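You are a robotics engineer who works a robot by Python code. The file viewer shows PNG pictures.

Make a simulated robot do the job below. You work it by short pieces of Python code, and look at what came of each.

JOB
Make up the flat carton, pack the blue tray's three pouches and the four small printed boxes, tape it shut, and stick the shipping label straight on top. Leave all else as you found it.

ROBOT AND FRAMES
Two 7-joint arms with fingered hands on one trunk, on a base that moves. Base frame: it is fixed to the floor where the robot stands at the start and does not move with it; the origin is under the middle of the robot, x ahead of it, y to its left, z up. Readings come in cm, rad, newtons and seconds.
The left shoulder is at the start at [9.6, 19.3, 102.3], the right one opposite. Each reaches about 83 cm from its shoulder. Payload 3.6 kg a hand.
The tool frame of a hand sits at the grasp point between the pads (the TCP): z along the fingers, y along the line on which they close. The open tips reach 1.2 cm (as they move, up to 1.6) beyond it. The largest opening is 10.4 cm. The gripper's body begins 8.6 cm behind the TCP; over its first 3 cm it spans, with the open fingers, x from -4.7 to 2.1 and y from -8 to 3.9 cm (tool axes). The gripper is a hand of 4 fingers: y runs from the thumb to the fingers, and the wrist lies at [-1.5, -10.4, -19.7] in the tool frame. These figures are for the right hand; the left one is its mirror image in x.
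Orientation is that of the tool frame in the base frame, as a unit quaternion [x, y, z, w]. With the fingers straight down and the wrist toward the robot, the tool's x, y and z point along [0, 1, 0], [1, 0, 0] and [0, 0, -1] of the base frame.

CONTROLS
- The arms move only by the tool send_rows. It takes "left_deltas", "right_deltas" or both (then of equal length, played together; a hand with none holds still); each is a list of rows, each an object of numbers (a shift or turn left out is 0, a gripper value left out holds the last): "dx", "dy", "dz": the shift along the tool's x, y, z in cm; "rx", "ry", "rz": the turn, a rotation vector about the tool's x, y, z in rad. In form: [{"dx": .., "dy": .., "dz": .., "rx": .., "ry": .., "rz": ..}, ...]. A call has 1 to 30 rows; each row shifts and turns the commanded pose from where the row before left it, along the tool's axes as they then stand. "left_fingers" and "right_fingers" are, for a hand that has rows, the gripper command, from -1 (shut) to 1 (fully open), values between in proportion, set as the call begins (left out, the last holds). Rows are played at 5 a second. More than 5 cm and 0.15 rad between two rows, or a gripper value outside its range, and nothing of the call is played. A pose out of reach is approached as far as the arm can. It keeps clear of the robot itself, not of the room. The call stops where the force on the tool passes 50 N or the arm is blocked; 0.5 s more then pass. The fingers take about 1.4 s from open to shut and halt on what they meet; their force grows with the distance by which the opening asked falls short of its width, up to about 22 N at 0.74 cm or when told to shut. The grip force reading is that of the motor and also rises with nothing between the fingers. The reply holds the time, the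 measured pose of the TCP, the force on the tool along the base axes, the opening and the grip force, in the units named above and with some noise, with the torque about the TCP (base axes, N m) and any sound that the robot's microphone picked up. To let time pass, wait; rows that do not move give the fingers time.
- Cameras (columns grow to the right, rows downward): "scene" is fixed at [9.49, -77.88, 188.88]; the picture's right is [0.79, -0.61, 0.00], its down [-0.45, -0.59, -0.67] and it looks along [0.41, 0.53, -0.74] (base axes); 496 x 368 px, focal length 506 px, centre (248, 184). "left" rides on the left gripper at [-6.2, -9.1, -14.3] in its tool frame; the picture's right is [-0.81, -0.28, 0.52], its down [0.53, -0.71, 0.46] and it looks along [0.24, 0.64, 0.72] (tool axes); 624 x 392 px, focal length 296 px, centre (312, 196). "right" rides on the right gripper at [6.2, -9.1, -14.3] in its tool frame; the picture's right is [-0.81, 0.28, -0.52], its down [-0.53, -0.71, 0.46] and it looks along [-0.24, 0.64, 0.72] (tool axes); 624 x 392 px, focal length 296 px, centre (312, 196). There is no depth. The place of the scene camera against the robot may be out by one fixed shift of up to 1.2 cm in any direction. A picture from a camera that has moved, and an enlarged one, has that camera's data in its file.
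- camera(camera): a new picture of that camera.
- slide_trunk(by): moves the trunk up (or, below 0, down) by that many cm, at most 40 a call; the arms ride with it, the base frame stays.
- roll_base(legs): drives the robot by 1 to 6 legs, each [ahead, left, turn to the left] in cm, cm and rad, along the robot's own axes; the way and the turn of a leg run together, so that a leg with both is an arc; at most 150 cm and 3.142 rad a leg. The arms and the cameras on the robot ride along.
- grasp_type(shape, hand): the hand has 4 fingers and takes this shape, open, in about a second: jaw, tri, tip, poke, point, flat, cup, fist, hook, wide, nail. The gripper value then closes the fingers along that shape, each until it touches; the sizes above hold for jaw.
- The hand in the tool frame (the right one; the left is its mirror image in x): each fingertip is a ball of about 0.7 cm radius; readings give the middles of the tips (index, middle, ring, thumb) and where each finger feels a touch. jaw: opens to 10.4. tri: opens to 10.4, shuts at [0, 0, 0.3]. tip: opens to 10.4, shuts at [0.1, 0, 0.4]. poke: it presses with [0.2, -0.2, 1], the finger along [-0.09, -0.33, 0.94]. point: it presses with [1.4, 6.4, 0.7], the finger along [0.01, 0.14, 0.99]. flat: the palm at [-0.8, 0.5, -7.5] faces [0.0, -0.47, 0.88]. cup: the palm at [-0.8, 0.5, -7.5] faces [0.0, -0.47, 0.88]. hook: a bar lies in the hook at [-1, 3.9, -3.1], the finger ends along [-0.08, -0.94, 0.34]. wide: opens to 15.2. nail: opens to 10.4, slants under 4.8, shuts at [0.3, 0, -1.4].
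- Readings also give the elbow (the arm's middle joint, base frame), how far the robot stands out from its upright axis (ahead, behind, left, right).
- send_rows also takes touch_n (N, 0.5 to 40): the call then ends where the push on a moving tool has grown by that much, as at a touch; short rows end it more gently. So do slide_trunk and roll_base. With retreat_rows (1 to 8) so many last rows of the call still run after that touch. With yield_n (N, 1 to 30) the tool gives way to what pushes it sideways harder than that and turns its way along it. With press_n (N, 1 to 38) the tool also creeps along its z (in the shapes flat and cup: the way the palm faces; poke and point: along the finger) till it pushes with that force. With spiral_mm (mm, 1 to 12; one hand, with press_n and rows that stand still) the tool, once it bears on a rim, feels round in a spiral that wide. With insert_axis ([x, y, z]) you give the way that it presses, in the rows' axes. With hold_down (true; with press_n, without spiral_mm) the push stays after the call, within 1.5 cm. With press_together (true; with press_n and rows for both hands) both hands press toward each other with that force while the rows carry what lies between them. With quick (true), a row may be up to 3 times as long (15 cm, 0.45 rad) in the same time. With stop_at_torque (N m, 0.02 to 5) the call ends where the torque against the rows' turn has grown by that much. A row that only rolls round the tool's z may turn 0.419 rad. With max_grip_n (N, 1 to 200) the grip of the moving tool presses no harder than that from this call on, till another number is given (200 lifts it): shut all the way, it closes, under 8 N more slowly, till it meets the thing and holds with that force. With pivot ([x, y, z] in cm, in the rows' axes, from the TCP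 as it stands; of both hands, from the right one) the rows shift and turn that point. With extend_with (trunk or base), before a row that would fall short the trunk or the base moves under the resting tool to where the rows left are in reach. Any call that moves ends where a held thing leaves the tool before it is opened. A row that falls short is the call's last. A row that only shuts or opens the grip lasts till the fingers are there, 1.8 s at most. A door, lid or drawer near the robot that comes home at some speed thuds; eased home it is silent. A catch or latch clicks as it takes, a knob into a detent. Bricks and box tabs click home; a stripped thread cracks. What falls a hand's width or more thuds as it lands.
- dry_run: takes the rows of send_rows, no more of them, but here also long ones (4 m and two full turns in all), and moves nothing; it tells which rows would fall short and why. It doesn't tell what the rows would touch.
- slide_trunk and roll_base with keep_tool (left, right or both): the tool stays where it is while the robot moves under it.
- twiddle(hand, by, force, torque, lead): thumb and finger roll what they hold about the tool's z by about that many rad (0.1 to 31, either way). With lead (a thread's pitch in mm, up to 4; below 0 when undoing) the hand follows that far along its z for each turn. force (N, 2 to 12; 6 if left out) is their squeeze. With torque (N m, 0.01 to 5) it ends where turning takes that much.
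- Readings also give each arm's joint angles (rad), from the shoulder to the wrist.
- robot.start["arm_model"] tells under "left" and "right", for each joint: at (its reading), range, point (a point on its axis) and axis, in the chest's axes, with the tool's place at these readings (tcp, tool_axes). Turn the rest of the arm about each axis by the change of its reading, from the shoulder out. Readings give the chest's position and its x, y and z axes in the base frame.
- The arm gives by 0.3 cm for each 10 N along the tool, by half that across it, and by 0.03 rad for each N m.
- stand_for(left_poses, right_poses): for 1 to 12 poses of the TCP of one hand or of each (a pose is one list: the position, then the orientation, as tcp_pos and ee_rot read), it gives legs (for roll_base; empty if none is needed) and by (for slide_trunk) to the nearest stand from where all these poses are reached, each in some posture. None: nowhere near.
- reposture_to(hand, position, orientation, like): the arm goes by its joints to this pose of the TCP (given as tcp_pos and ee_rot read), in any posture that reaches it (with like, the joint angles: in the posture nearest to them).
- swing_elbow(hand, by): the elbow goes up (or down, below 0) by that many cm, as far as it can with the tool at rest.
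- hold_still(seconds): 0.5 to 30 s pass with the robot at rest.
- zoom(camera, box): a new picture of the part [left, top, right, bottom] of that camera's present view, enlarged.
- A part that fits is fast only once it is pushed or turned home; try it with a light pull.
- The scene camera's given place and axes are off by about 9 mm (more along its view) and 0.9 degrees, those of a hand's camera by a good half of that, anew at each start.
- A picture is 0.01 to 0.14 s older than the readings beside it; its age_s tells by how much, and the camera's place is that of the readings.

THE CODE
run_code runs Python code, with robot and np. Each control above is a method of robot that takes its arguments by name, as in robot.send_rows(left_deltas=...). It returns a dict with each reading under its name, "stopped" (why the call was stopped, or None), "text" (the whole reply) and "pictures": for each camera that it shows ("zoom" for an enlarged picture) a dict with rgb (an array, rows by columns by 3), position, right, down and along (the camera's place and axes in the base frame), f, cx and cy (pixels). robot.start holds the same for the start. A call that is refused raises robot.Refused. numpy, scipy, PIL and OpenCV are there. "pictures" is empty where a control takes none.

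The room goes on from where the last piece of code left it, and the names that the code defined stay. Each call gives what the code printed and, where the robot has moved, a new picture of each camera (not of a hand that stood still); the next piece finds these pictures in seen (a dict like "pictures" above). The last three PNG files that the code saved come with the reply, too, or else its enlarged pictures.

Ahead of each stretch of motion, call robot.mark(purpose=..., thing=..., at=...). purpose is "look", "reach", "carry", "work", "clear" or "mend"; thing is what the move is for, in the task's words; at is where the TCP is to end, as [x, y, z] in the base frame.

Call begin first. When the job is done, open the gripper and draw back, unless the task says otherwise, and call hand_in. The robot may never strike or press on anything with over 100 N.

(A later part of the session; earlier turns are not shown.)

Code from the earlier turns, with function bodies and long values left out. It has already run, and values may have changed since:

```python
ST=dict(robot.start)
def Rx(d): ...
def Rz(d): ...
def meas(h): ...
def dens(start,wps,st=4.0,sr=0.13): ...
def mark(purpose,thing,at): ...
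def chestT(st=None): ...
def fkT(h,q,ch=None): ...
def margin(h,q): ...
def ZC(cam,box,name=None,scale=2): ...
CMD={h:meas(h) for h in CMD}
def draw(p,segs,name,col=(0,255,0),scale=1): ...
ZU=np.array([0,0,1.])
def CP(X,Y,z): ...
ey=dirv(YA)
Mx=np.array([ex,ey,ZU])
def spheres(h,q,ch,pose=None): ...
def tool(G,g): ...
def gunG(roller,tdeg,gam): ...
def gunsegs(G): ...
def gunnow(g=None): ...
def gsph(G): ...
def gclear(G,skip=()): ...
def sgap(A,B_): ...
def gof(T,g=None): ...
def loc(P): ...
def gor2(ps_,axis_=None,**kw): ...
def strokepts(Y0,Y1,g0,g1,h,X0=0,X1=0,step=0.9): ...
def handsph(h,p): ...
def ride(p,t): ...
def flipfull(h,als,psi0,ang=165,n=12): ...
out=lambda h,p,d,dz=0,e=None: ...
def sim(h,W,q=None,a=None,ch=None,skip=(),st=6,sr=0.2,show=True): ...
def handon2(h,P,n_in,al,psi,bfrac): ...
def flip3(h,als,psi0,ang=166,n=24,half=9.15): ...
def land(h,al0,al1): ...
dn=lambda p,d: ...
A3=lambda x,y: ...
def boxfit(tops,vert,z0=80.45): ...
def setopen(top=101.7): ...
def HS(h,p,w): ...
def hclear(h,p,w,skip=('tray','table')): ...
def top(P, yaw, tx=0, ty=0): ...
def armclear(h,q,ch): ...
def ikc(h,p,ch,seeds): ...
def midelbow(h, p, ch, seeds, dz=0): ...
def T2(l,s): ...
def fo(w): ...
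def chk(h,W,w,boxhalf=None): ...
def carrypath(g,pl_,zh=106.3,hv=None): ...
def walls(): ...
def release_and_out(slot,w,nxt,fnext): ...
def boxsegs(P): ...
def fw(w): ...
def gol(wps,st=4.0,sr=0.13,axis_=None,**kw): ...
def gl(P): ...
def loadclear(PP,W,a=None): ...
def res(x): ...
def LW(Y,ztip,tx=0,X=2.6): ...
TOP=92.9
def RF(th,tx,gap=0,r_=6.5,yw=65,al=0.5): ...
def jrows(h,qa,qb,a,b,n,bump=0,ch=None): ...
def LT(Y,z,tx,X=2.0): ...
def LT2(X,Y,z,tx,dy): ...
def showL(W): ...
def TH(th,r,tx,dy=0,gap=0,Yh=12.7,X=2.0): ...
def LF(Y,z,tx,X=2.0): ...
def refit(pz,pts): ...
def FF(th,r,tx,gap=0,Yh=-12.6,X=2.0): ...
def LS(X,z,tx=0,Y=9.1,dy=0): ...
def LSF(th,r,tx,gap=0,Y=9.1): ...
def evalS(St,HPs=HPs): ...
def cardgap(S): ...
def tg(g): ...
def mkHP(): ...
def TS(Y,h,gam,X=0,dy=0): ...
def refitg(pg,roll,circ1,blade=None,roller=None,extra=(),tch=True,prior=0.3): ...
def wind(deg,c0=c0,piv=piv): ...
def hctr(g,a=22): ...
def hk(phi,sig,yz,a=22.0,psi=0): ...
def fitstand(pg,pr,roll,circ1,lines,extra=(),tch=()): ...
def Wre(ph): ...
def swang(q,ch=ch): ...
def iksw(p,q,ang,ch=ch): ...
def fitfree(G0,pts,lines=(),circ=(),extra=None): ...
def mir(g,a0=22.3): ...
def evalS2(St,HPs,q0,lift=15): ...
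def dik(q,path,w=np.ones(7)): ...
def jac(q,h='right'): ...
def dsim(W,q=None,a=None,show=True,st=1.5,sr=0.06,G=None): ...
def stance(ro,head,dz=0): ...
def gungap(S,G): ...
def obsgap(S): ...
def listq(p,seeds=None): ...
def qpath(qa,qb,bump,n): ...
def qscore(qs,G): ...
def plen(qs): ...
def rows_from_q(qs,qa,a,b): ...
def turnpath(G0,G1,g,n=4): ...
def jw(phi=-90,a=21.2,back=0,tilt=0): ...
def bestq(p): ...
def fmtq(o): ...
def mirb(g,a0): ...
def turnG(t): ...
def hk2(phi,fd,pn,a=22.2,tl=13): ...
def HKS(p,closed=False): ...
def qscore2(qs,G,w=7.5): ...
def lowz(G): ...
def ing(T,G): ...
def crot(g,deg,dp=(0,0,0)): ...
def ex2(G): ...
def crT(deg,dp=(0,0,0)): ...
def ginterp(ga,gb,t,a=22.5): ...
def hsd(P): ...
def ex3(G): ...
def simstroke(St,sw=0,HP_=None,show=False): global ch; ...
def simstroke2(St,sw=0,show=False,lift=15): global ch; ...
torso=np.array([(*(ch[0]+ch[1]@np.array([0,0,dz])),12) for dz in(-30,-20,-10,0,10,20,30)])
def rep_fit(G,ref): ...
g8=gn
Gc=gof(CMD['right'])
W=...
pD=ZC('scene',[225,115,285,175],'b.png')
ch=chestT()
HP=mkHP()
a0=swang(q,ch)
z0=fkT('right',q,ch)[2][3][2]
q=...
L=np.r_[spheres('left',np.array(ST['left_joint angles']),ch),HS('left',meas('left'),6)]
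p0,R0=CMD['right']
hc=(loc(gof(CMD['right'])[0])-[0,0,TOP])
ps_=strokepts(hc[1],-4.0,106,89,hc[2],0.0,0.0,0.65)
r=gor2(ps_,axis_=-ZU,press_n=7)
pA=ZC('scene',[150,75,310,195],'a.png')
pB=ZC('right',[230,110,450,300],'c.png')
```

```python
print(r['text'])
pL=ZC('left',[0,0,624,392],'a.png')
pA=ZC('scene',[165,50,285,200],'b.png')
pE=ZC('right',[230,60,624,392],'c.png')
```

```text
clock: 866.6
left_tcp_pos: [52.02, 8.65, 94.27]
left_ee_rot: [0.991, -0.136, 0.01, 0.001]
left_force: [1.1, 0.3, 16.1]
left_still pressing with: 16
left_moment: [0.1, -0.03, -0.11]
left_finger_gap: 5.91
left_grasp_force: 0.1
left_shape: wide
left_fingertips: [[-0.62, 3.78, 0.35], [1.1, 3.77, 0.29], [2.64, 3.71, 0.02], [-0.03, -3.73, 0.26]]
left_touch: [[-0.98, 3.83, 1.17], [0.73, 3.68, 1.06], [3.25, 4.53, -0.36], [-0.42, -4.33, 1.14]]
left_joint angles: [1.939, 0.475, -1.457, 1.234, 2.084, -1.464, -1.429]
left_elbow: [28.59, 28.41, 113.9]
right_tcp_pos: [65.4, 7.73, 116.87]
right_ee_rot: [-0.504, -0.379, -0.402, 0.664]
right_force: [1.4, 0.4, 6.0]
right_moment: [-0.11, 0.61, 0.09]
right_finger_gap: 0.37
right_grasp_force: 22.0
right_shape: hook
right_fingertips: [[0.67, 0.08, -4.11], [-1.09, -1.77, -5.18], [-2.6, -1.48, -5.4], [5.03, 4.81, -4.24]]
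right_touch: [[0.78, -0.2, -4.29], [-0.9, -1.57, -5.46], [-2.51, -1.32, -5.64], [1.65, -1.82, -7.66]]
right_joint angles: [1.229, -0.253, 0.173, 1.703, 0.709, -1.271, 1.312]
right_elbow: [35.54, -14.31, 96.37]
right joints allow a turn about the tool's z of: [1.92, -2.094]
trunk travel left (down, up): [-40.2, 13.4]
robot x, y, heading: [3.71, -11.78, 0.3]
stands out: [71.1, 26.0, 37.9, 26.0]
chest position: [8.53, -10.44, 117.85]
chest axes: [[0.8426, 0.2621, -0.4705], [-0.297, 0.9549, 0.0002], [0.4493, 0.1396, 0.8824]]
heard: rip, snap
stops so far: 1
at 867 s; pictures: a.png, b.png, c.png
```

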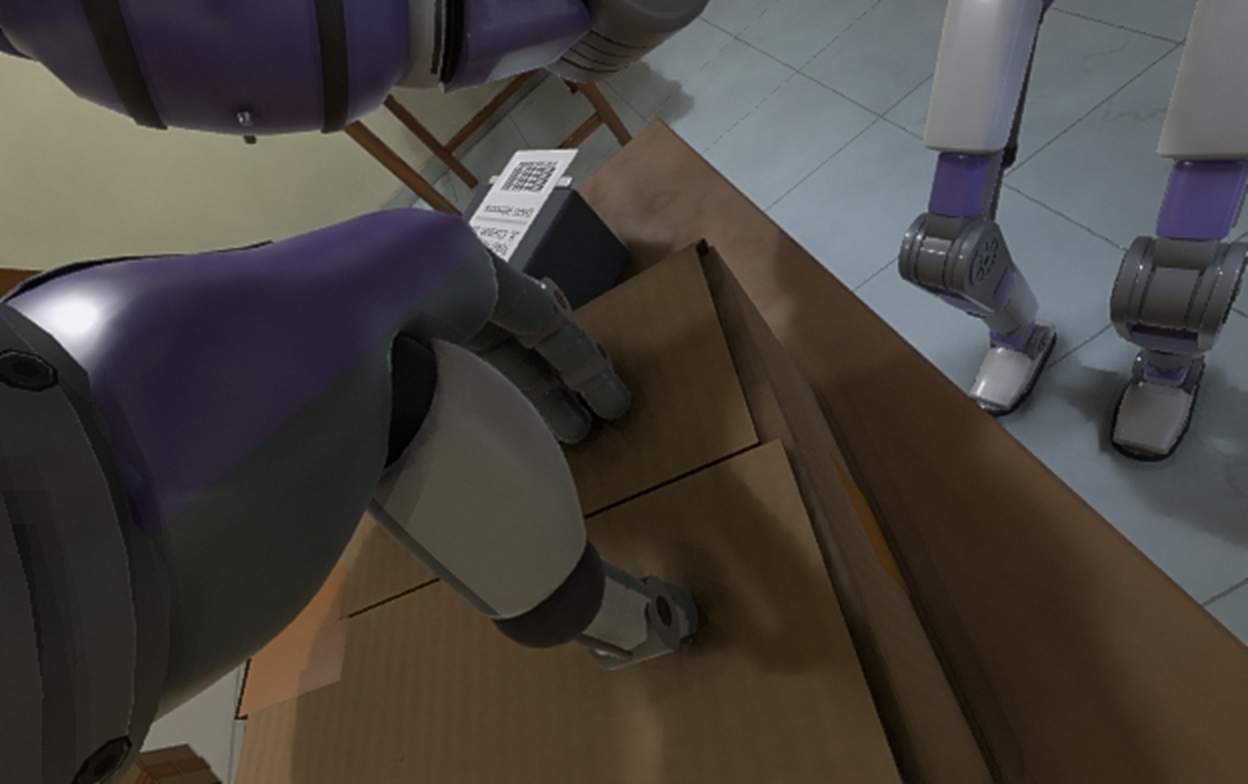

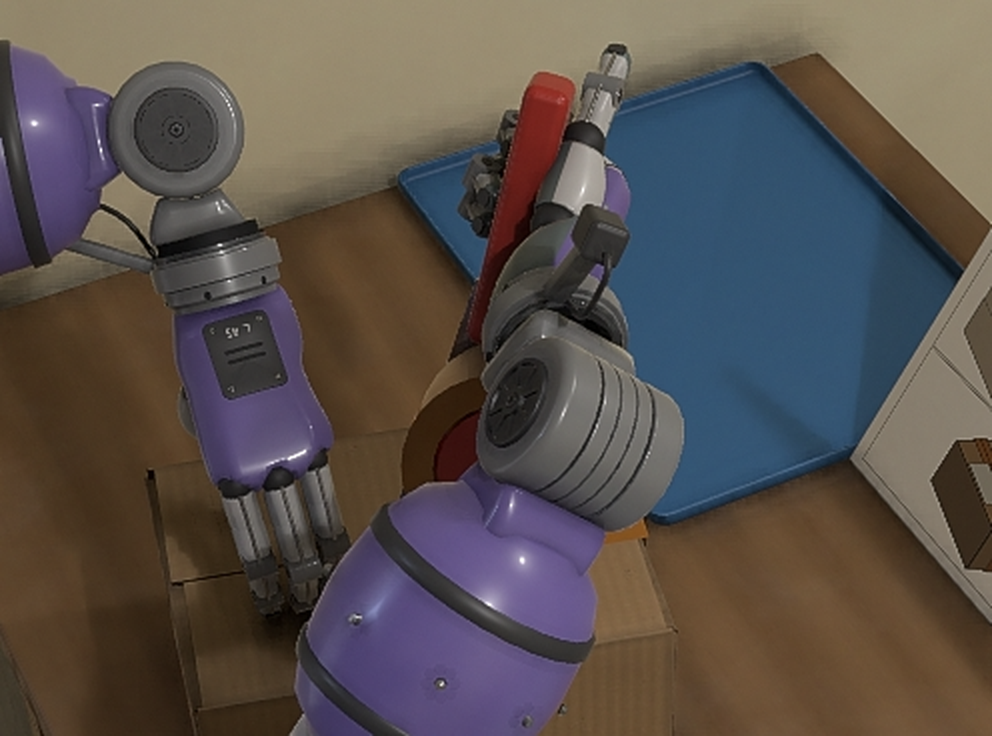

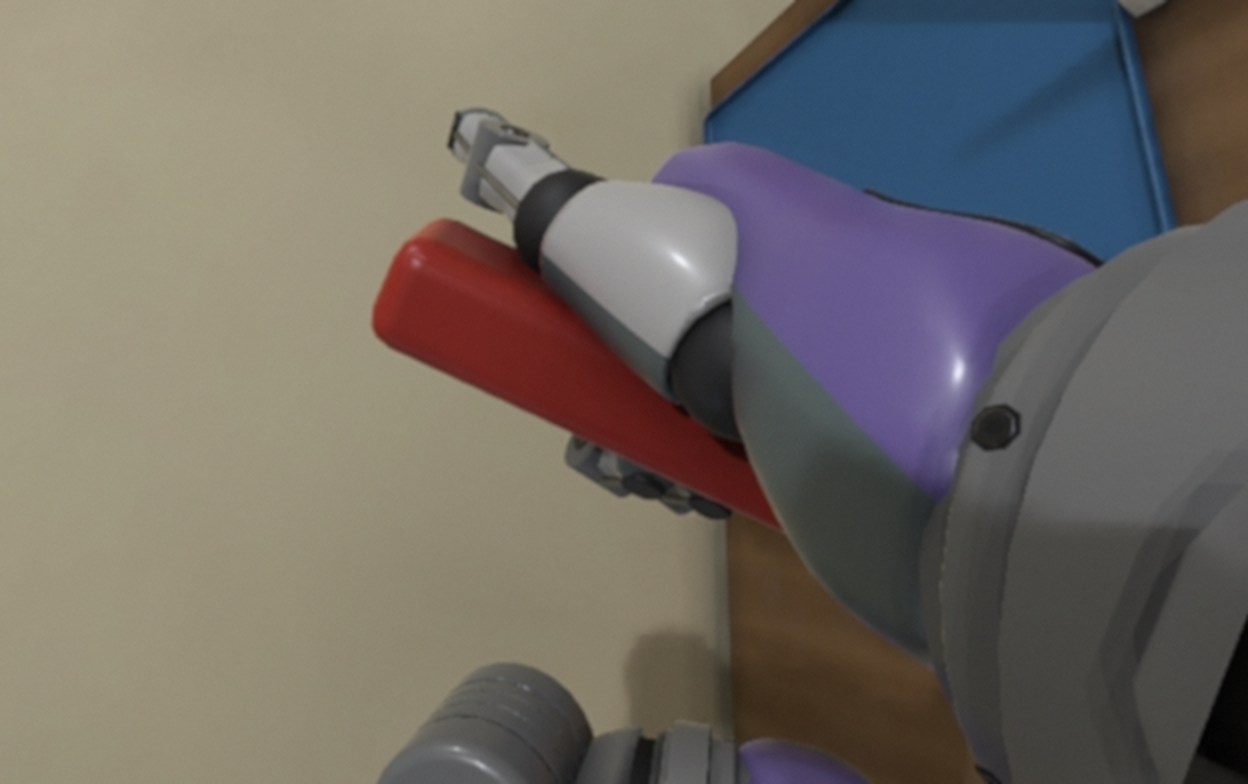

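```python
circ=[(pA,[(402,465),(410,425),(440,392),(478,378),(404,490)],(10.5,5.95,-2.55,5.4)),(pA,[(425,392),(450,362),(475,345)],(10.5,5.95,2.55,5.4))]
lines=[(pA,[(470,330),(528,90)],((17,2.6,1.35),(29,2.6,1.35))),(pA,[(572,105),(541,195)],((17,4.6,-1.35),(29,4.6,-1.35))),
(pB,[(295,400),(980,720)],((17,2.6,-1.35),(29,2.6,-1.35))),(pB,[(405,176),(515,226)],((17,4.62,1.25),(29,4.62,1.25))),(pB,[(305,245),(268,330)],((29.2,2.55,-1.2),(29.2,4.65,-1.2)))]
pts=[(pB,np.array([342,240]),(29.0,4.5,-1.4))]
TC=[x for x in ST['right_touch'] if x]
pl_,Rl_=meas('left');tl_=Rl_@np.array(ST['left_touch'][2])+pl_;print('left touch',loc(tl_))
def lowtop(G): return min((G[0]+G[1]@np.array([1.2*np.cos(t),1.2*np.sin(t),c_]))[2] for t in np.linspace(0,2*np.pi,91) for c_ in(-2.55,2.55))-TOP
G0=gunnow((g8[0],g8[1]));G0=(G0[0],G0[1]);piv=G0[0]+G0[1]@np.array([22,3.6,0]);Rn=G0[1]@Rz(15)@Rx(-20);G0=(piv-Rn@np.array([22,3.6,0]),Rn)
for ex_ in (None,ex3,lambda G:ex3(G)+[lowtop(G)+0.1]):
    G=fitfree(G0,pts,lines,circ,ex_);gn=rep_fit(G,g8);print('   low',lowtop(G),'touch in gun',(tl_-G[0])@G[1],gn[1].round(2).tolist())
draw(pA,gunsegs(G),'a.png');draw(pB,gunsegs(G),'b.png');draw(pL,gunsegs(G),'c.png')
```

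```text
left touch [-3.55  3.64 94.69]
res [-0.02 -0.18  0.28  0.04 -0.25  0.24 -0.06  0.   -0.06 -0.07  0.04  0.06  0.11  0.05  0.05  0.07  0.1   0.03  0.1   0.02]
roller [-5.94  3.06  1.94] c axis [ 0.89 -0.29 -0.34] gam 107.8 g [25.5  -1.    4.75] [-1.68 -1.46 -7.14] vs ref [ 19.8  17.1 -14.8] [ 0.71  0.21  0.25 -0.17]
   low -0.06420530109285494 touch in gun [ 0.31 -1.39  2.01] [[0.97, 0.03, 0.26], [0.2, 0.56, -0.81], [-0.16, 0.83, 0.53]]
res [ 0.   -0.23  0.2  -0.1  -0.33  0.18  0.07  0.04 -0.11 -0.12  0.08  0.1   0.09  0.06  0.02  0.17  0.09  0.07  0.08  0.04  0.24  0.1   0.14  0.15]
roller [-6.76  3.25  2.26] c axis [ 0.89 -0.26 -0.38] gam 108.5 g [25.73 -0.79  4.36] [-1.73 -1.26 -6.9 ] vs ref [ 18.1  19.9 -15.1] [0.24 0.1  0.14 0.15]
   low 0.1679898209253139 touch in gun [ 0.44 -1.39  2.93] [[0.96, 0.06, 0.29], [0.2, 0.58, -0.79], [-0.22, 0.81, 0.54]]
res [ 0.04 -0.19  0.23 -0.09 -0.35  0.17  0.04  0.06 -0.11 -0.12  0.13  0.15  0.07  0.07  0.03  0.16  0.08  0.05  0.09  0.02  0.25  0.11  0.15  0.14  0.08]
roller [-6.38  3.13  2.04] c axis [ 0.89 -0.27 -0.37] gam 108.1 g [25.7  -0.83  4.34] [-1.78 -1.22 -6.89] vs ref [ 18.7  19.  -14.8] [0.25 0.11 0.15 0.14]
   low -0.01787369045226228 touch in gun [ 0.44 -1.43  2.47] [[0.96, 0.05, 0.28], [0.2, 0.57, -0.8], [-0.2, 0.82, 0.54]]
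at 867 s; pictures: a.png, b.png, c.png
```

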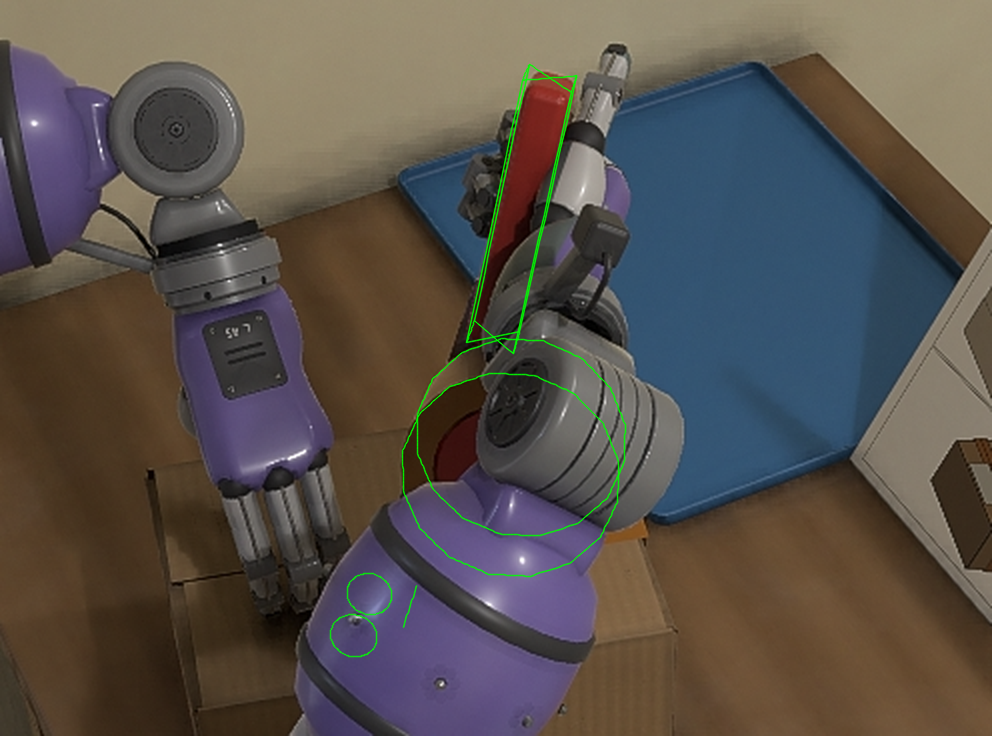

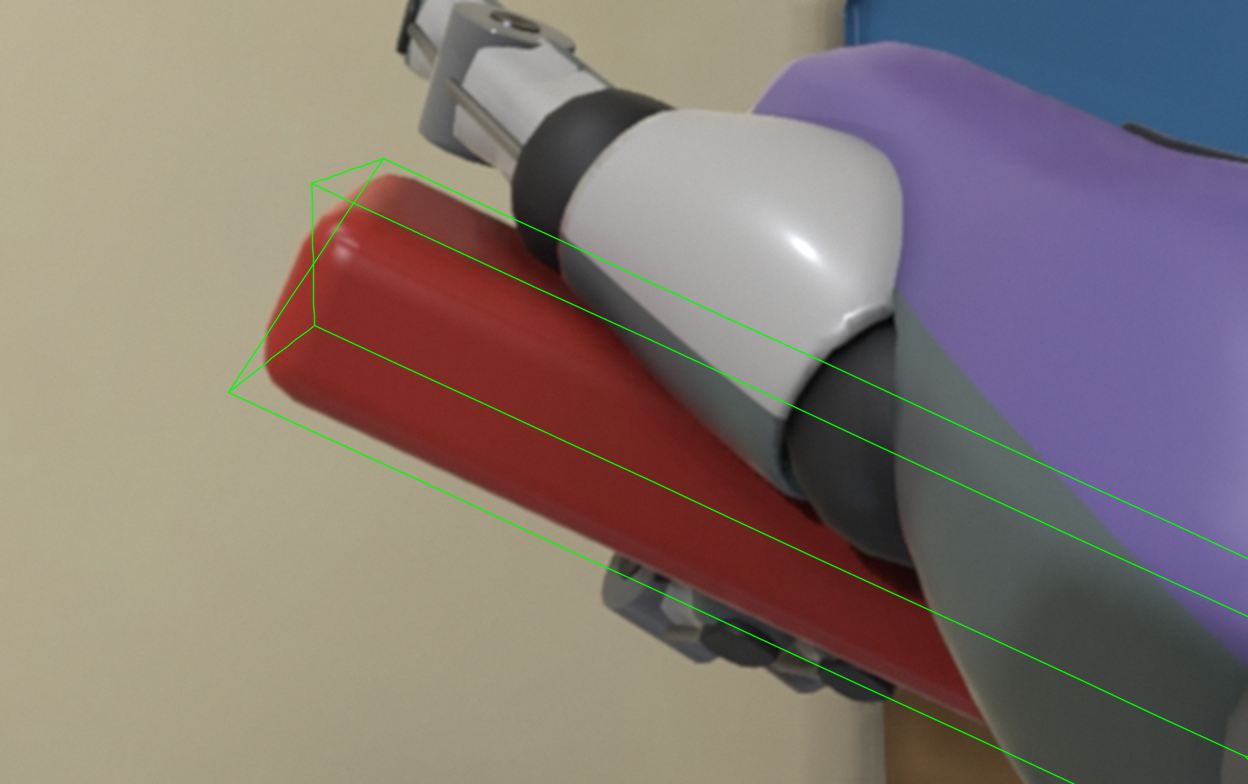

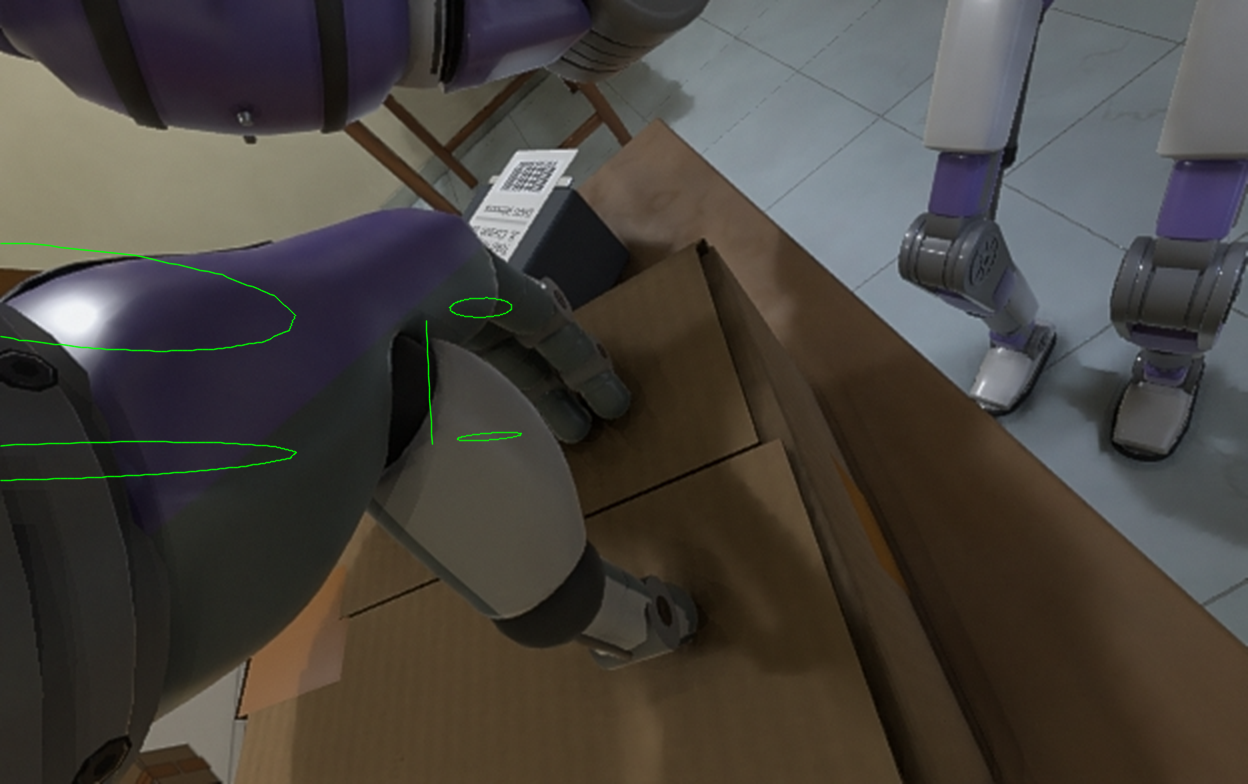

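```python
g9=gn;g_act=g9;ch=chestT();CMD['right']=meas('right')
Gn=gunnow();print(Gn[0],gclear(Gn,skip=('carton',)))
def seq(ro,hd):
    GS=gunG((ro[0],ro[1],81.27),hd+180,130.3)
    up1=(CMD['right'][0]+ZU*3-ey*1.2,CMD['right'][1])
    via=tool(gunG(CP(-14,-7,TOP+3.5),hd+180+15,118),g9)
    S1=tool((GS[0]+ZU*6,GS[1]),g9);S2=tool(GS,g9)
    gA=hk2(58,3.45,1.9,22.6,10.5)
    return GS,[up1,via,S1,S2,tool(GS,gA),tool(GS,crot(gA,23)),tool((GS[0]+ZU*4,GS[1]),crot(gA,23))]
for ro,hd in [((65,-3),-42),((66,-4),-36),((64.5,-3.5),-36),((64,-4),-30)]:
    GS,W=seq(ro,hd);print(ro,hd,'gun clear',gclear(GS,skip=('table',)),'path',min(gclear(gof(p),skip=('table',)) for p in dens(W[0],W[1:4],1.5,0.06)));q=dsim(W)
```

```text
[52.35  9.5  94.94] (13.0, 'table')
Traceback (most recent call last):
  File "code487", line 11, in <module>
    GS,W=seq(ro,hd);print(ro,hd,'gun clear',gclear(GS,skip=('table',)),'path',min(gclear(gof(p),skip=('table',)) for p in dens(W[0],W[1:4],1.5,0.06)));q=dsim(W)
                                            ~~~~~~^^^^^^^^^^^^^^^^^^^^
  File "code153", line 4, in gclear
    S=gsph(G);return min((round(float((dbox(S[:,:3],*o)-S[:,3]).min()),1),k) for k,o in OBS.items() if k not in skip)
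  File "code153", line 2, in gsph
    def gsph(G): return np.c_[GS[:,:3]@G[1].T+G[0],GS[:,3]]
                              ~~^^^^^^
TypeError: tuple indices must be integers or slices, not tuple
at 867 s; pictures: none, as the robot has not moved
```

```python
S_=[(0,0,c_,1.25) for c_ in(-1.5,0,1.7)]+[(1.4,1.8,c_,0.7) for c_ in(-2,0,2.2)]
for t in np.linspace(0,2*np.pi,13)[:-1]:
    for c_ in(-1.5,1.7): S_.append((10.5+4.2*np.cos(t),5.95+4.2*np.sin(t),c_,1.3))
S_+=[(10.5,5.95,-2.2,1.4)]+[(a_,b_,2.4,0.7) for a_,b_ in[(3,0),(6,0.6),(4,3),(15,1.8),(18,2.4),(18,4.6),(18,7)]]+[(a_,3.6,0,1.6) for a_ in np.arange(17.5,28.6,2.2)]
GS=np.array(S_,float)
def seq(ro,hd):
    G_=gunG((ro[0],ro[1],81.27),hd+180,130.3)
    up1=(CMD['right'][0]+ZU*3-ey*1.2,CMD['right'][1])
    via=tool(gunG(CP(-13,-9,TOP+3.5),hd+180+12,118),g9)
    S1=tool((G_[0]+ZU*7,G_[1]),g9);S2=tool(G_,g9)
    gA=hk2(58,3.45,1.9,22.6,10.5)
    return G_,[up1,via,S1,S2,tool(G_,gA),tool(G_,crot(gA,23)),tool((G_[0]+ZU*4,G_[1]),crot(gA,23))]
for ro,hd in [((65,-3),-42),((66,-4),-36),((64.5,-3.5),-36),((64,-4),-30)]:
    G_,W=seq(ro,hd);print(ro,hd,'gun clear',gclear(G_,skip=('table',)),'path',min(gclear(gof(p),skip=('table',)) for p in dens(W[0],W[1:4],1.5,0.06)));q=dsim(W)
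```

```text
(65, -3) -42 gun clear (3.0, 'carton') path (1.7, 'carton')
   [ 64.  18. 120.] [ 1.3 -0.2  0.2  1.7  0.7 -1.3  1.3] e0.0 m0.15 (6.8, 'label') (18.3, 'carton', 14) elb [39. -8. 98.]
   [ 74.  -2. 119.] [ 1.3 -0.   0.6  1.4  1.3 -1.3  1.1] e0.0 m0.18 (4.2, 'label') (17.6, 'printer', 17) elb [ 43. -15.  97.]
   [ 80. -10. 108.] [ 1.2  0.   0.9  1.2  1.4 -1.2  0.9] e0.0 m0.39 (2.2, 'printer') (10.7, 'printer', 17) elb [ 41. -18.  95.]
   [ 80. -10. 101.] [ 1.2  0.1  0.9  1.   1.5 -1.3  0.6] e0.0 m0.42 (-0.9, 'printer') (4.9, 'table', 17) elb [ 41. -19.  94.]
   [ 76. -13. 101.] [ 1.1  0.1  0.9  1.1  1.5 -1.4  0.8] e0.0 m0.47 (-0.4, 'printer') (5.7, 'table', 17) elb [ 40. -22.  93.]
   [ 79. -11. 100.] [ 1.   0.   0.7  1.5  1.1 -1.2  1.2] e0.0 m0.43 (0.8, 'printer') (9.1, 'table', 17) elb [ 37. -20.  91.]
   [ 79. -11. 104.] [ 1.   0.   0.7  1.6  1.  -1.2  1.4] e0.0 m0.43 (1.5, 'label') (11.0, 'printer', 16) elb [ 38. -20.  92.]
(66, -4) -36 gun clear (3.8, 'carton') path (1.9, 'carton')
   [ 64.  18. 120.] [ 1.3 -0.2  0.2  1.7  0.7 -1.3  1.3] e0.0 m0.15 (6.8, 'label') (18.3, 'carton', 14) elb [39. -8. 98.]
   [ 74.  -1. 119.] [ 1.4  0.   0.6  1.3  1.4 -1.4  1. ] e0.0 m0.19 (4.9, 'label') (18.2, 'printer', 17) elb [ 44. -16.  99.]
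   [ 81. -10. 108.] [ 1.3  0.1  0.8  1.   1.5 -1.3  0.8] e0.0 m0.42 (4.4, 'printer') (11.8, 'table', 17) elb [ 44. -20.  97.]
   [ 81. -10. 101.] [ 1.3  0.2  0.9  0.7  1.5 -1.3  0.5] e0.0 m0.53 (2.5, 'printer') (5.0, 'table', 17) elb [ 45. -22.  97.]
   [ 78. -13. 101.] [ 1.2  0.3  0.8  0.8  1.5 -1.5  0.7] e0.0 m0.51 (3.0, 'printer') (5.9, 'table', 17) elb [ 44. -25.  96.]
   [ 80. -11. 100.] [ 1.1  0.1  0.7  1.3  1.1 -1.2  1.2] e0.0 m0.53 (2.4, 'label') (9.4, 'table', 17) elb [ 40. -22.  93.]
   [ 80. -11. 104.] [ 1.1  0.1  0.7  1.4  1.1 -1.2  1.3] e0.0 m0.53 (2.6, 'label') (13.0, 'printer', 16) elb [ 41. -22.  93.]
(64.5, -3.5) -36 gun clear (3.6, 'carton') path (1.8, 'carton')
   [ 64.  18. 120.] [ 1.3 -0.2  0.2  1.7  0.7 -1.3  1.3] e0.0 m0.15 (6.8, 'label') (18.3, 'carton', 14) elb [39. -8. 98.]
   [ 74.  -1. 119.] [ 1.4  0.   0.6  1.3  1.4 -1.4  1. ] e0.0 m0.19 (4.9, 'label') (18.2, 'printer', 17) elb [ 44. -16.  99.]
   [ 80.  -9. 108.] [ 1.3  0.1  0.8  1.1  1.4 -1.3  0.9] e0.0 m0.42 (3.3, 'printer') (11.6, 'printer', 17) elb [ 43. -19.  96.]
   [ 80.  -9. 101.] [ 1.2  0.1  0.9  0.8  1.5 -1.3  0.6] e0.0 m0.48 (0.7, 'printer') (4.8, 'table', 17) elb [ 43. -21.  96.]
   [ 77. -12. 101.] [ 1.2  0.2  0.8  0.9  1.5 -1.5  0.8] e0.0 m0.51 (1.2, 'printer') (5.7, 'table', 17) elb [ 42. -24.  95.]
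   [ 79. -10. 100.] [ 1.   0.1  0.7  1.4  1.1 -1.2  1.2] e0.0 m0.49 (1.7, 'printer') (9.2, 'table', 17) elb [ 39. -21.  92.]
   [ 79. -10. 104.] [ 1.1  0.1  0.7  1.5  1.1 -1.3  1.3] e0.0 m0.49 (2.3, 'label') (11.8, 'printer', 16) elb [ 40. -21.  92.]
(64, -4) -30 gun clear (4.1, 'carton') path (2.0, 'carton')
   [ 64.  18. 120.] [ 1.3 -0.2  0.2  1.7  0.7 -1.3  1.3] e0.0 m0.15 (6.8, 'label') (18.3, 'carton', 14) elb [39. -8. 98.]
   [ 74.   1. 119.] [ 1.4  0.   0.6  1.1  1.4 -1.4  1. ] e0.0 m0.19 (5.5, 'label') (18.7, 'carton', 16) elb [ 45. -16. 101.]
   [ 80.  -8. 108.] [ 1.3  0.1  0.8  1.   1.5 -1.4  0.8] e0.0 m0.45 (4.4, 'printer') (11.6, 'table', 17) elb [ 44. -20.  97.]
   [ 80.  -8. 101.] [ 1.3  0.2  0.9  0.6  1.5 -1.4  0.6] e0.0 m0.53 (2.5, 'printer') (4.8, 'table', 17) elb [ 45. -22.  98.]
   [ 77. -12. 101.] [ 1.3  0.3  0.8  0.7  1.5 -1.6  0.7] e0.0 m0.43 (3.2, 'printer') (5.6, 'table', 17) elb [ 45. -25.  97.]
   [ 79.  -9. 100.] [ 1.1  0.1  0.7  1.3  1.2 -1.3  1.1] e0.0 m0.48 (2.5, 'label') (9.1, 'table', 17) elb [ 40. -22.  93.]
   [ 79.  -9. 104.] [ 1.1  0.2  0.7  1.3  1.2 -1.3  1.3] e0.0 m0.55 (2.8, 'label') (12.6, 'printer', 16) elb [ 41. -22.  94.]
at 867 s; pictures: none, as the robot has not moved
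```

```python
G_,W=seq((65.5,-4),-35)
mark('mend','tape gun',W[3][0])
p0,R0=CMD['right']
r=gor2([(p0+ZU*z-ey*y,R0) for z,y in[(0.4,0.1),(0.9,0.3),(1.5,0.6),(2.2,0.9),(3,1.2)]])
print(ST['right_fingertips'],ST['right_touch'],ST['right_finger_gap'],ST['left_touch'])
pB=ZC('right',[230,110,450,300],'c.png');draw(pB,gunsegs(gunnow()),'c.png')
pL=ZC('left',[60,150,360,392],'a.png')
```

```text
roller [-6.04  1.89  4.3 ] gam 107.4 F [-0.83  0.6  -4.6 ] M [ 0.1  -0.4  -0.02] | left F [-1.1  0.9 16.1]
[[0.68, 0.01, -4.53], [-1.12, -1.73, -5.57], [-2.56, -1.49, -5.9], [4.99, 4.81, -4.18]] [[0.84, -0.46, -4.68], [-1.0, -1.65, -5.96], [-2.49, -1.23, -6.34], [1.37, -1.7, -7.64]] 0.25 [[-0.91, 3.88, 1.21], [0.77, 3.78, 1.25], None, [-0.47, -4.23, 1.23]]
at 868 s; pictures: scene, right, c.png, a.png
```

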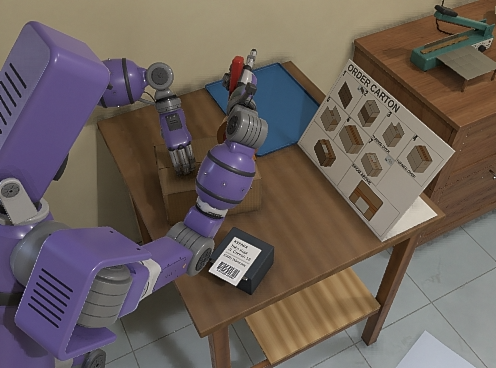

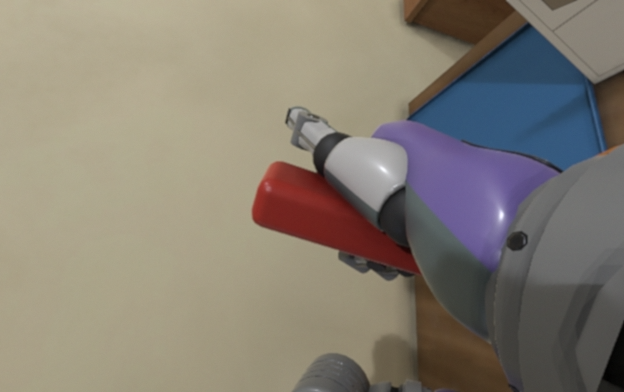

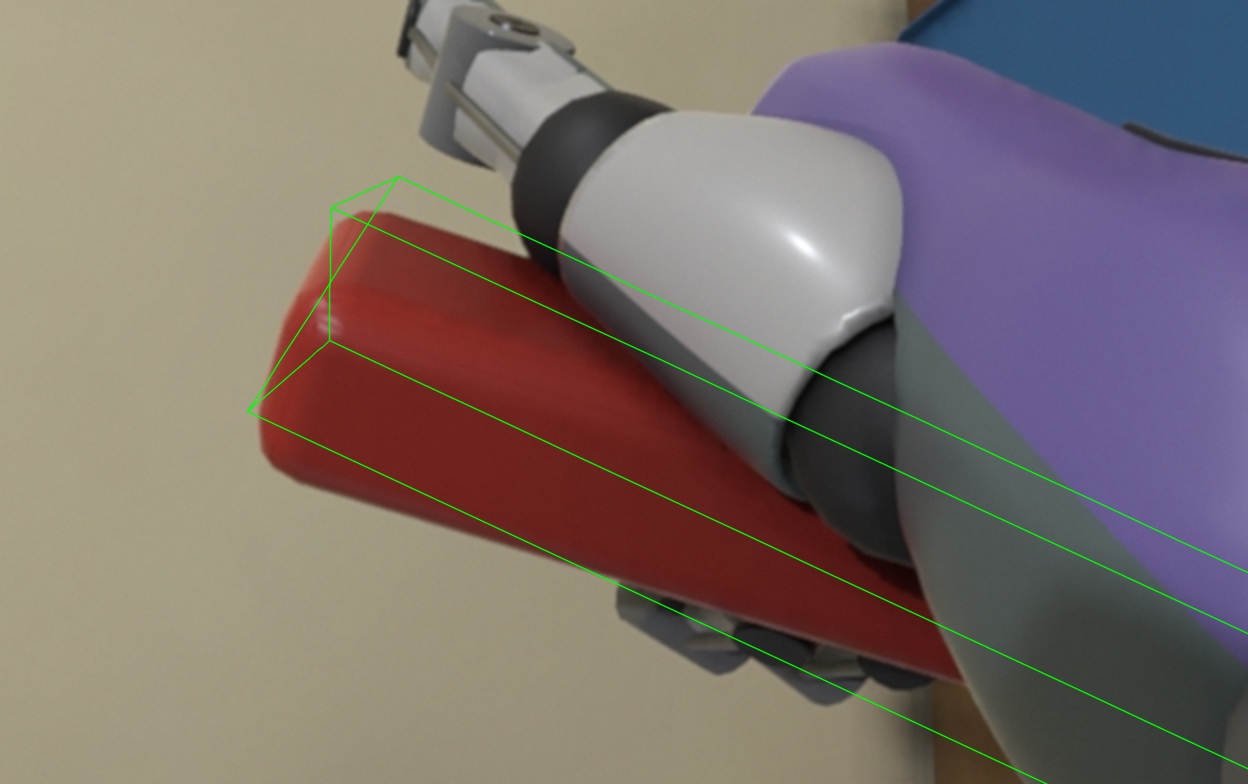

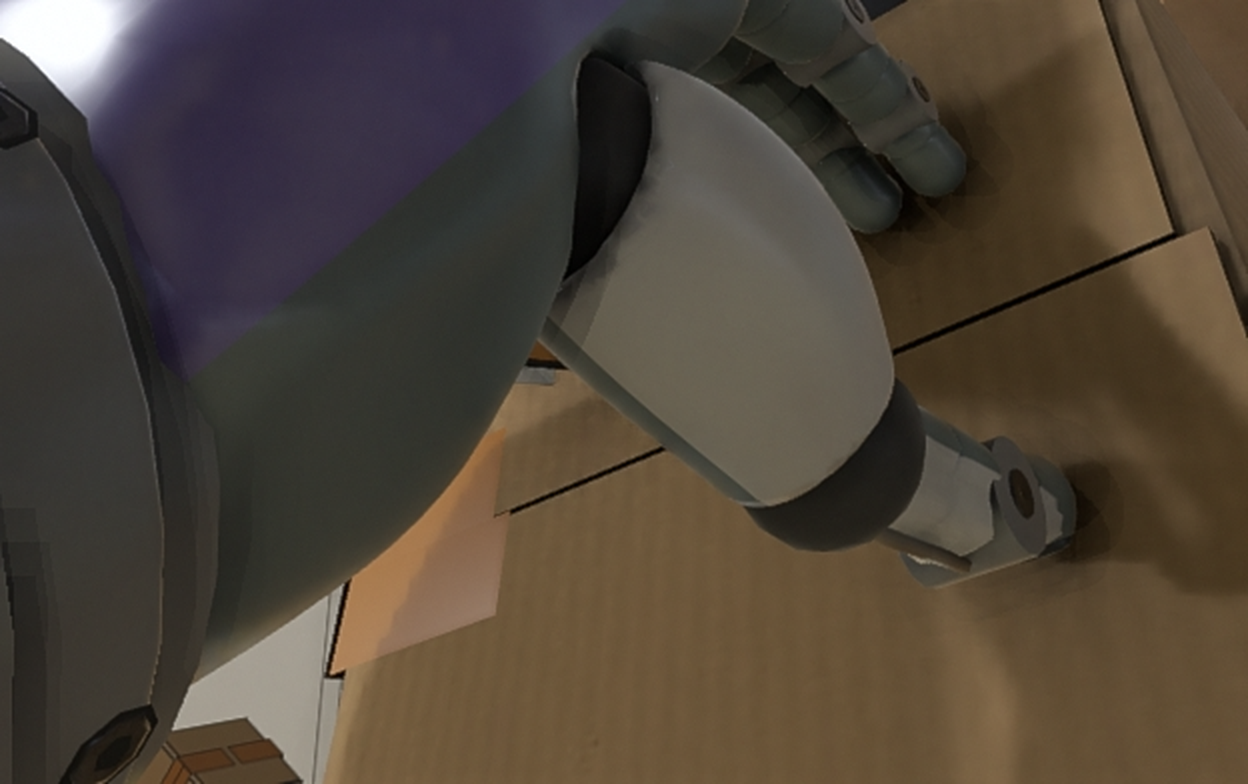

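```python
pA=ZC('scene',[165,45,285,195],'a.png');draw(pA,gunsegs(gunnow()),'b.png')
pE=ZC('right',[420,60,624,260],'c.png')
```

```text
at 868 s; pictures: a.png, b.png, c.png
```

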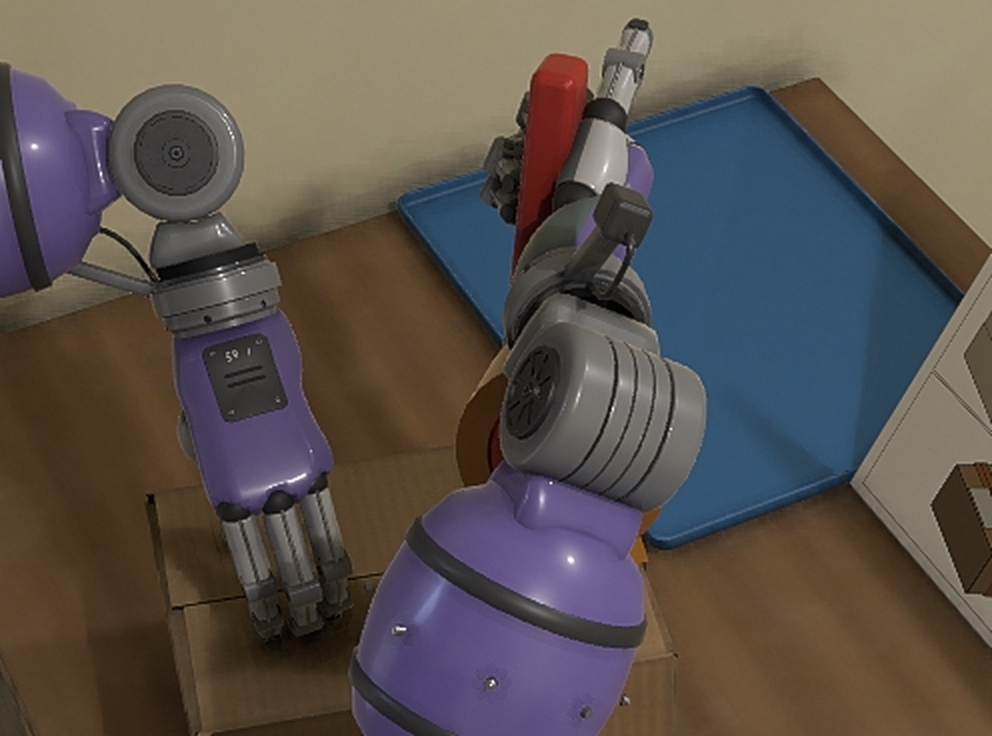

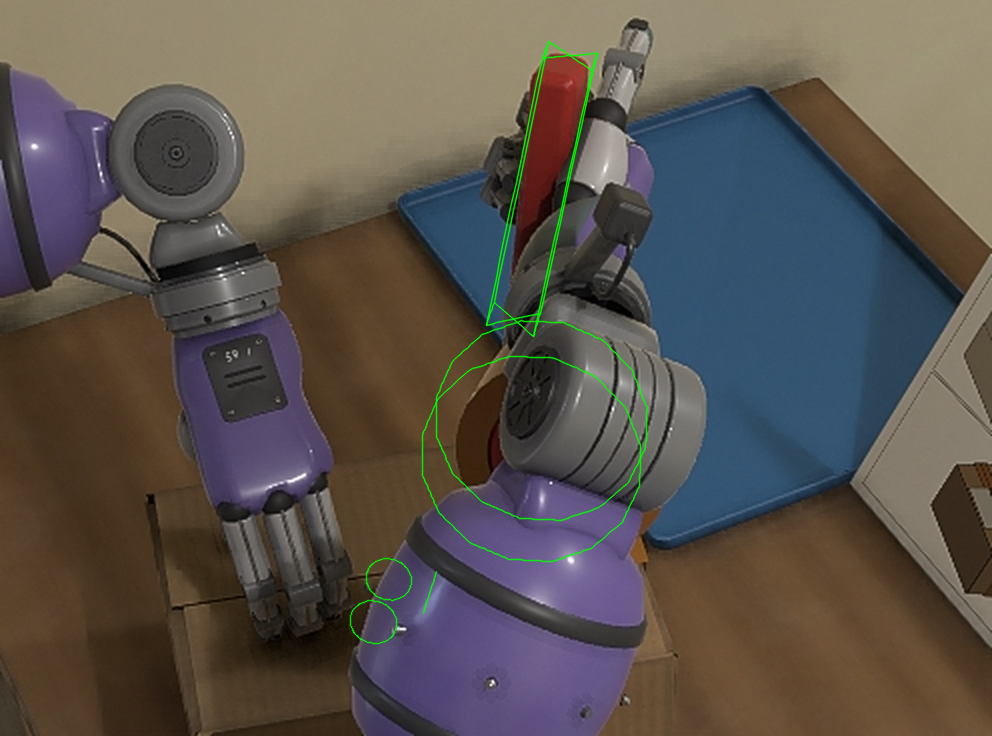

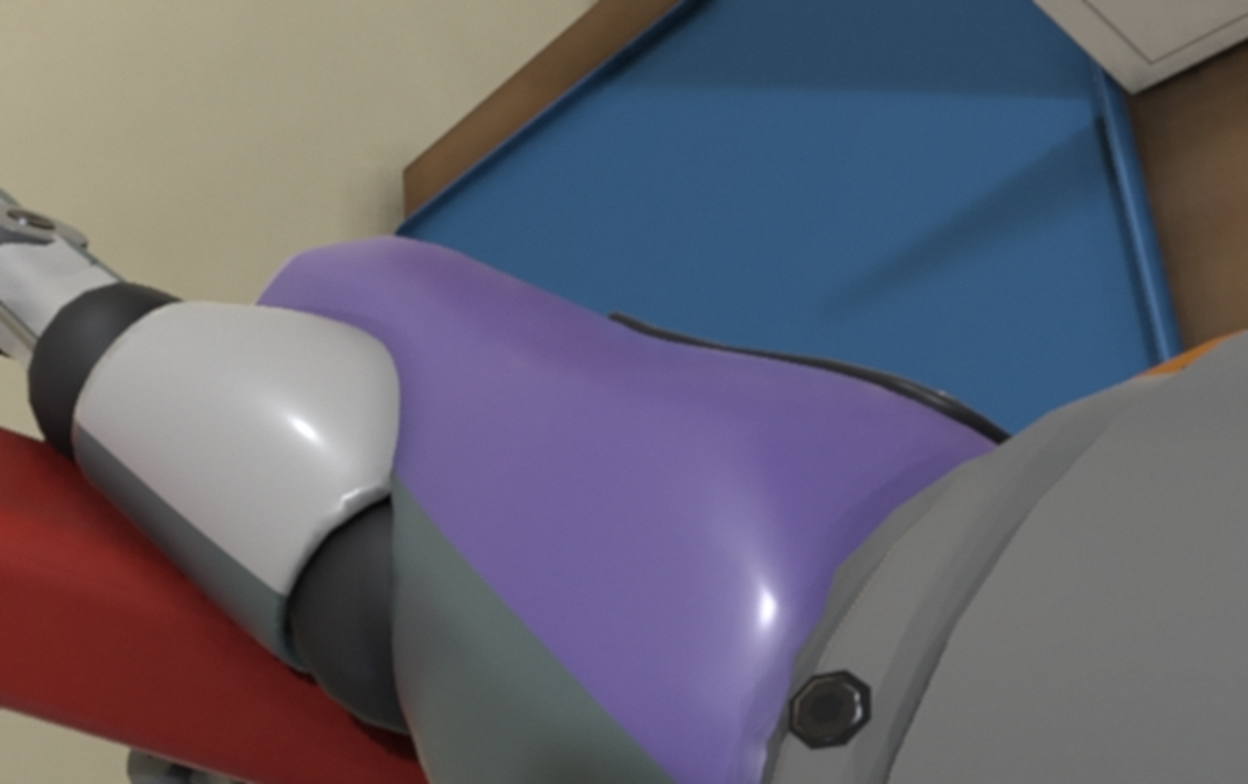

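```python
circ=[(pA,[(456,450),(462,415),(480,390),(500,372),(462,480)],(10.5,5.95,-2.55,5.4)),(pA,[(490,365),(505,346)],(10.5,5.95,2.55,5.4))]
lines=[(pA,[(515,260),(531,85)],((17,2.6,1.35),(29,2.6,1.35))),(pA,[(587,85),(568,155)],((17,4.6,-1.35),(29,4.6,-1.35))),
(pB,[(300,482),(960,682)],((17,2.62,-1.38),(29,2.62,-1.38))),(pB,[(385,212),(530,258)],((17,4.6,1.3),(29,4.6,1.3)))]
pts=[(pB,np.array([327,322]),(29.0,4.5,-1.4)),(pA,np.array([570,84]),(29.0,4.4,-1.4))]
TC=[x for x in ST['right_touch'] if x]
for ex_ in (None,ex3):
    G=fitfree(gunnow(),pts,lines,circ,ex_);gn=rep_fit(G,g9);print('   low',lowtop(G),gn[1].round(2).tolist())
draw(pA,gunsegs(G),'a.png');draw(pB,gunsegs(G),'b.png');draw(pL,gunsegs(G),'c.png')
```

```text
res [ 0.1  -0.22  0.09 -0.13  0.42  0.4  -0.51  0.07  0.03 -0.05 -0.21 -0.22  0.06  0.09  0.08  0.19  0.18  0.18  0.12]
roller [-6.04 -1.09  3.09] c axis [ 0.9  -0.33 -0.29] gam 99.8 g [25.93 -1.08  4.86] [-1.64 -1.32 -7.53] vs ref [ 2.4 -4.1  6.3] [ 0.44  0.16  0.1  -0.22]
   low 1.2075881418968777 [[0.94, -0.07, 0.33], [0.31, 0.53, -0.78], [-0.12, 0.84, 0.53]]
res [ 0.22 -0.19  0.03 -0.19  0.39  0.35 -0.58  0.01  0.1   0.02 -0.23 -0.24  0.07  0.06  0.03  0.13  0.17  0.18  0.13  0.09  0.07  0.02 -0.12]
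roller [-5.92 -1.12  2.95] c axis [ 0.9  -0.33 -0.3 ] gam 99.7 g [26.07 -1.    4.49] [-1.79 -1.08 -7.32] vs ref [ 2.6 -3.7  6.5] [ 0.09  0.07  0.02 -0.12]
   low 1.0498957129633908 [[0.94, -0.07, 0.34], [0.32, 0.53, -0.78], [-0.13, 0.84, 0.52]]
at 868 s; pictures: a.png, b.png, c.png
```

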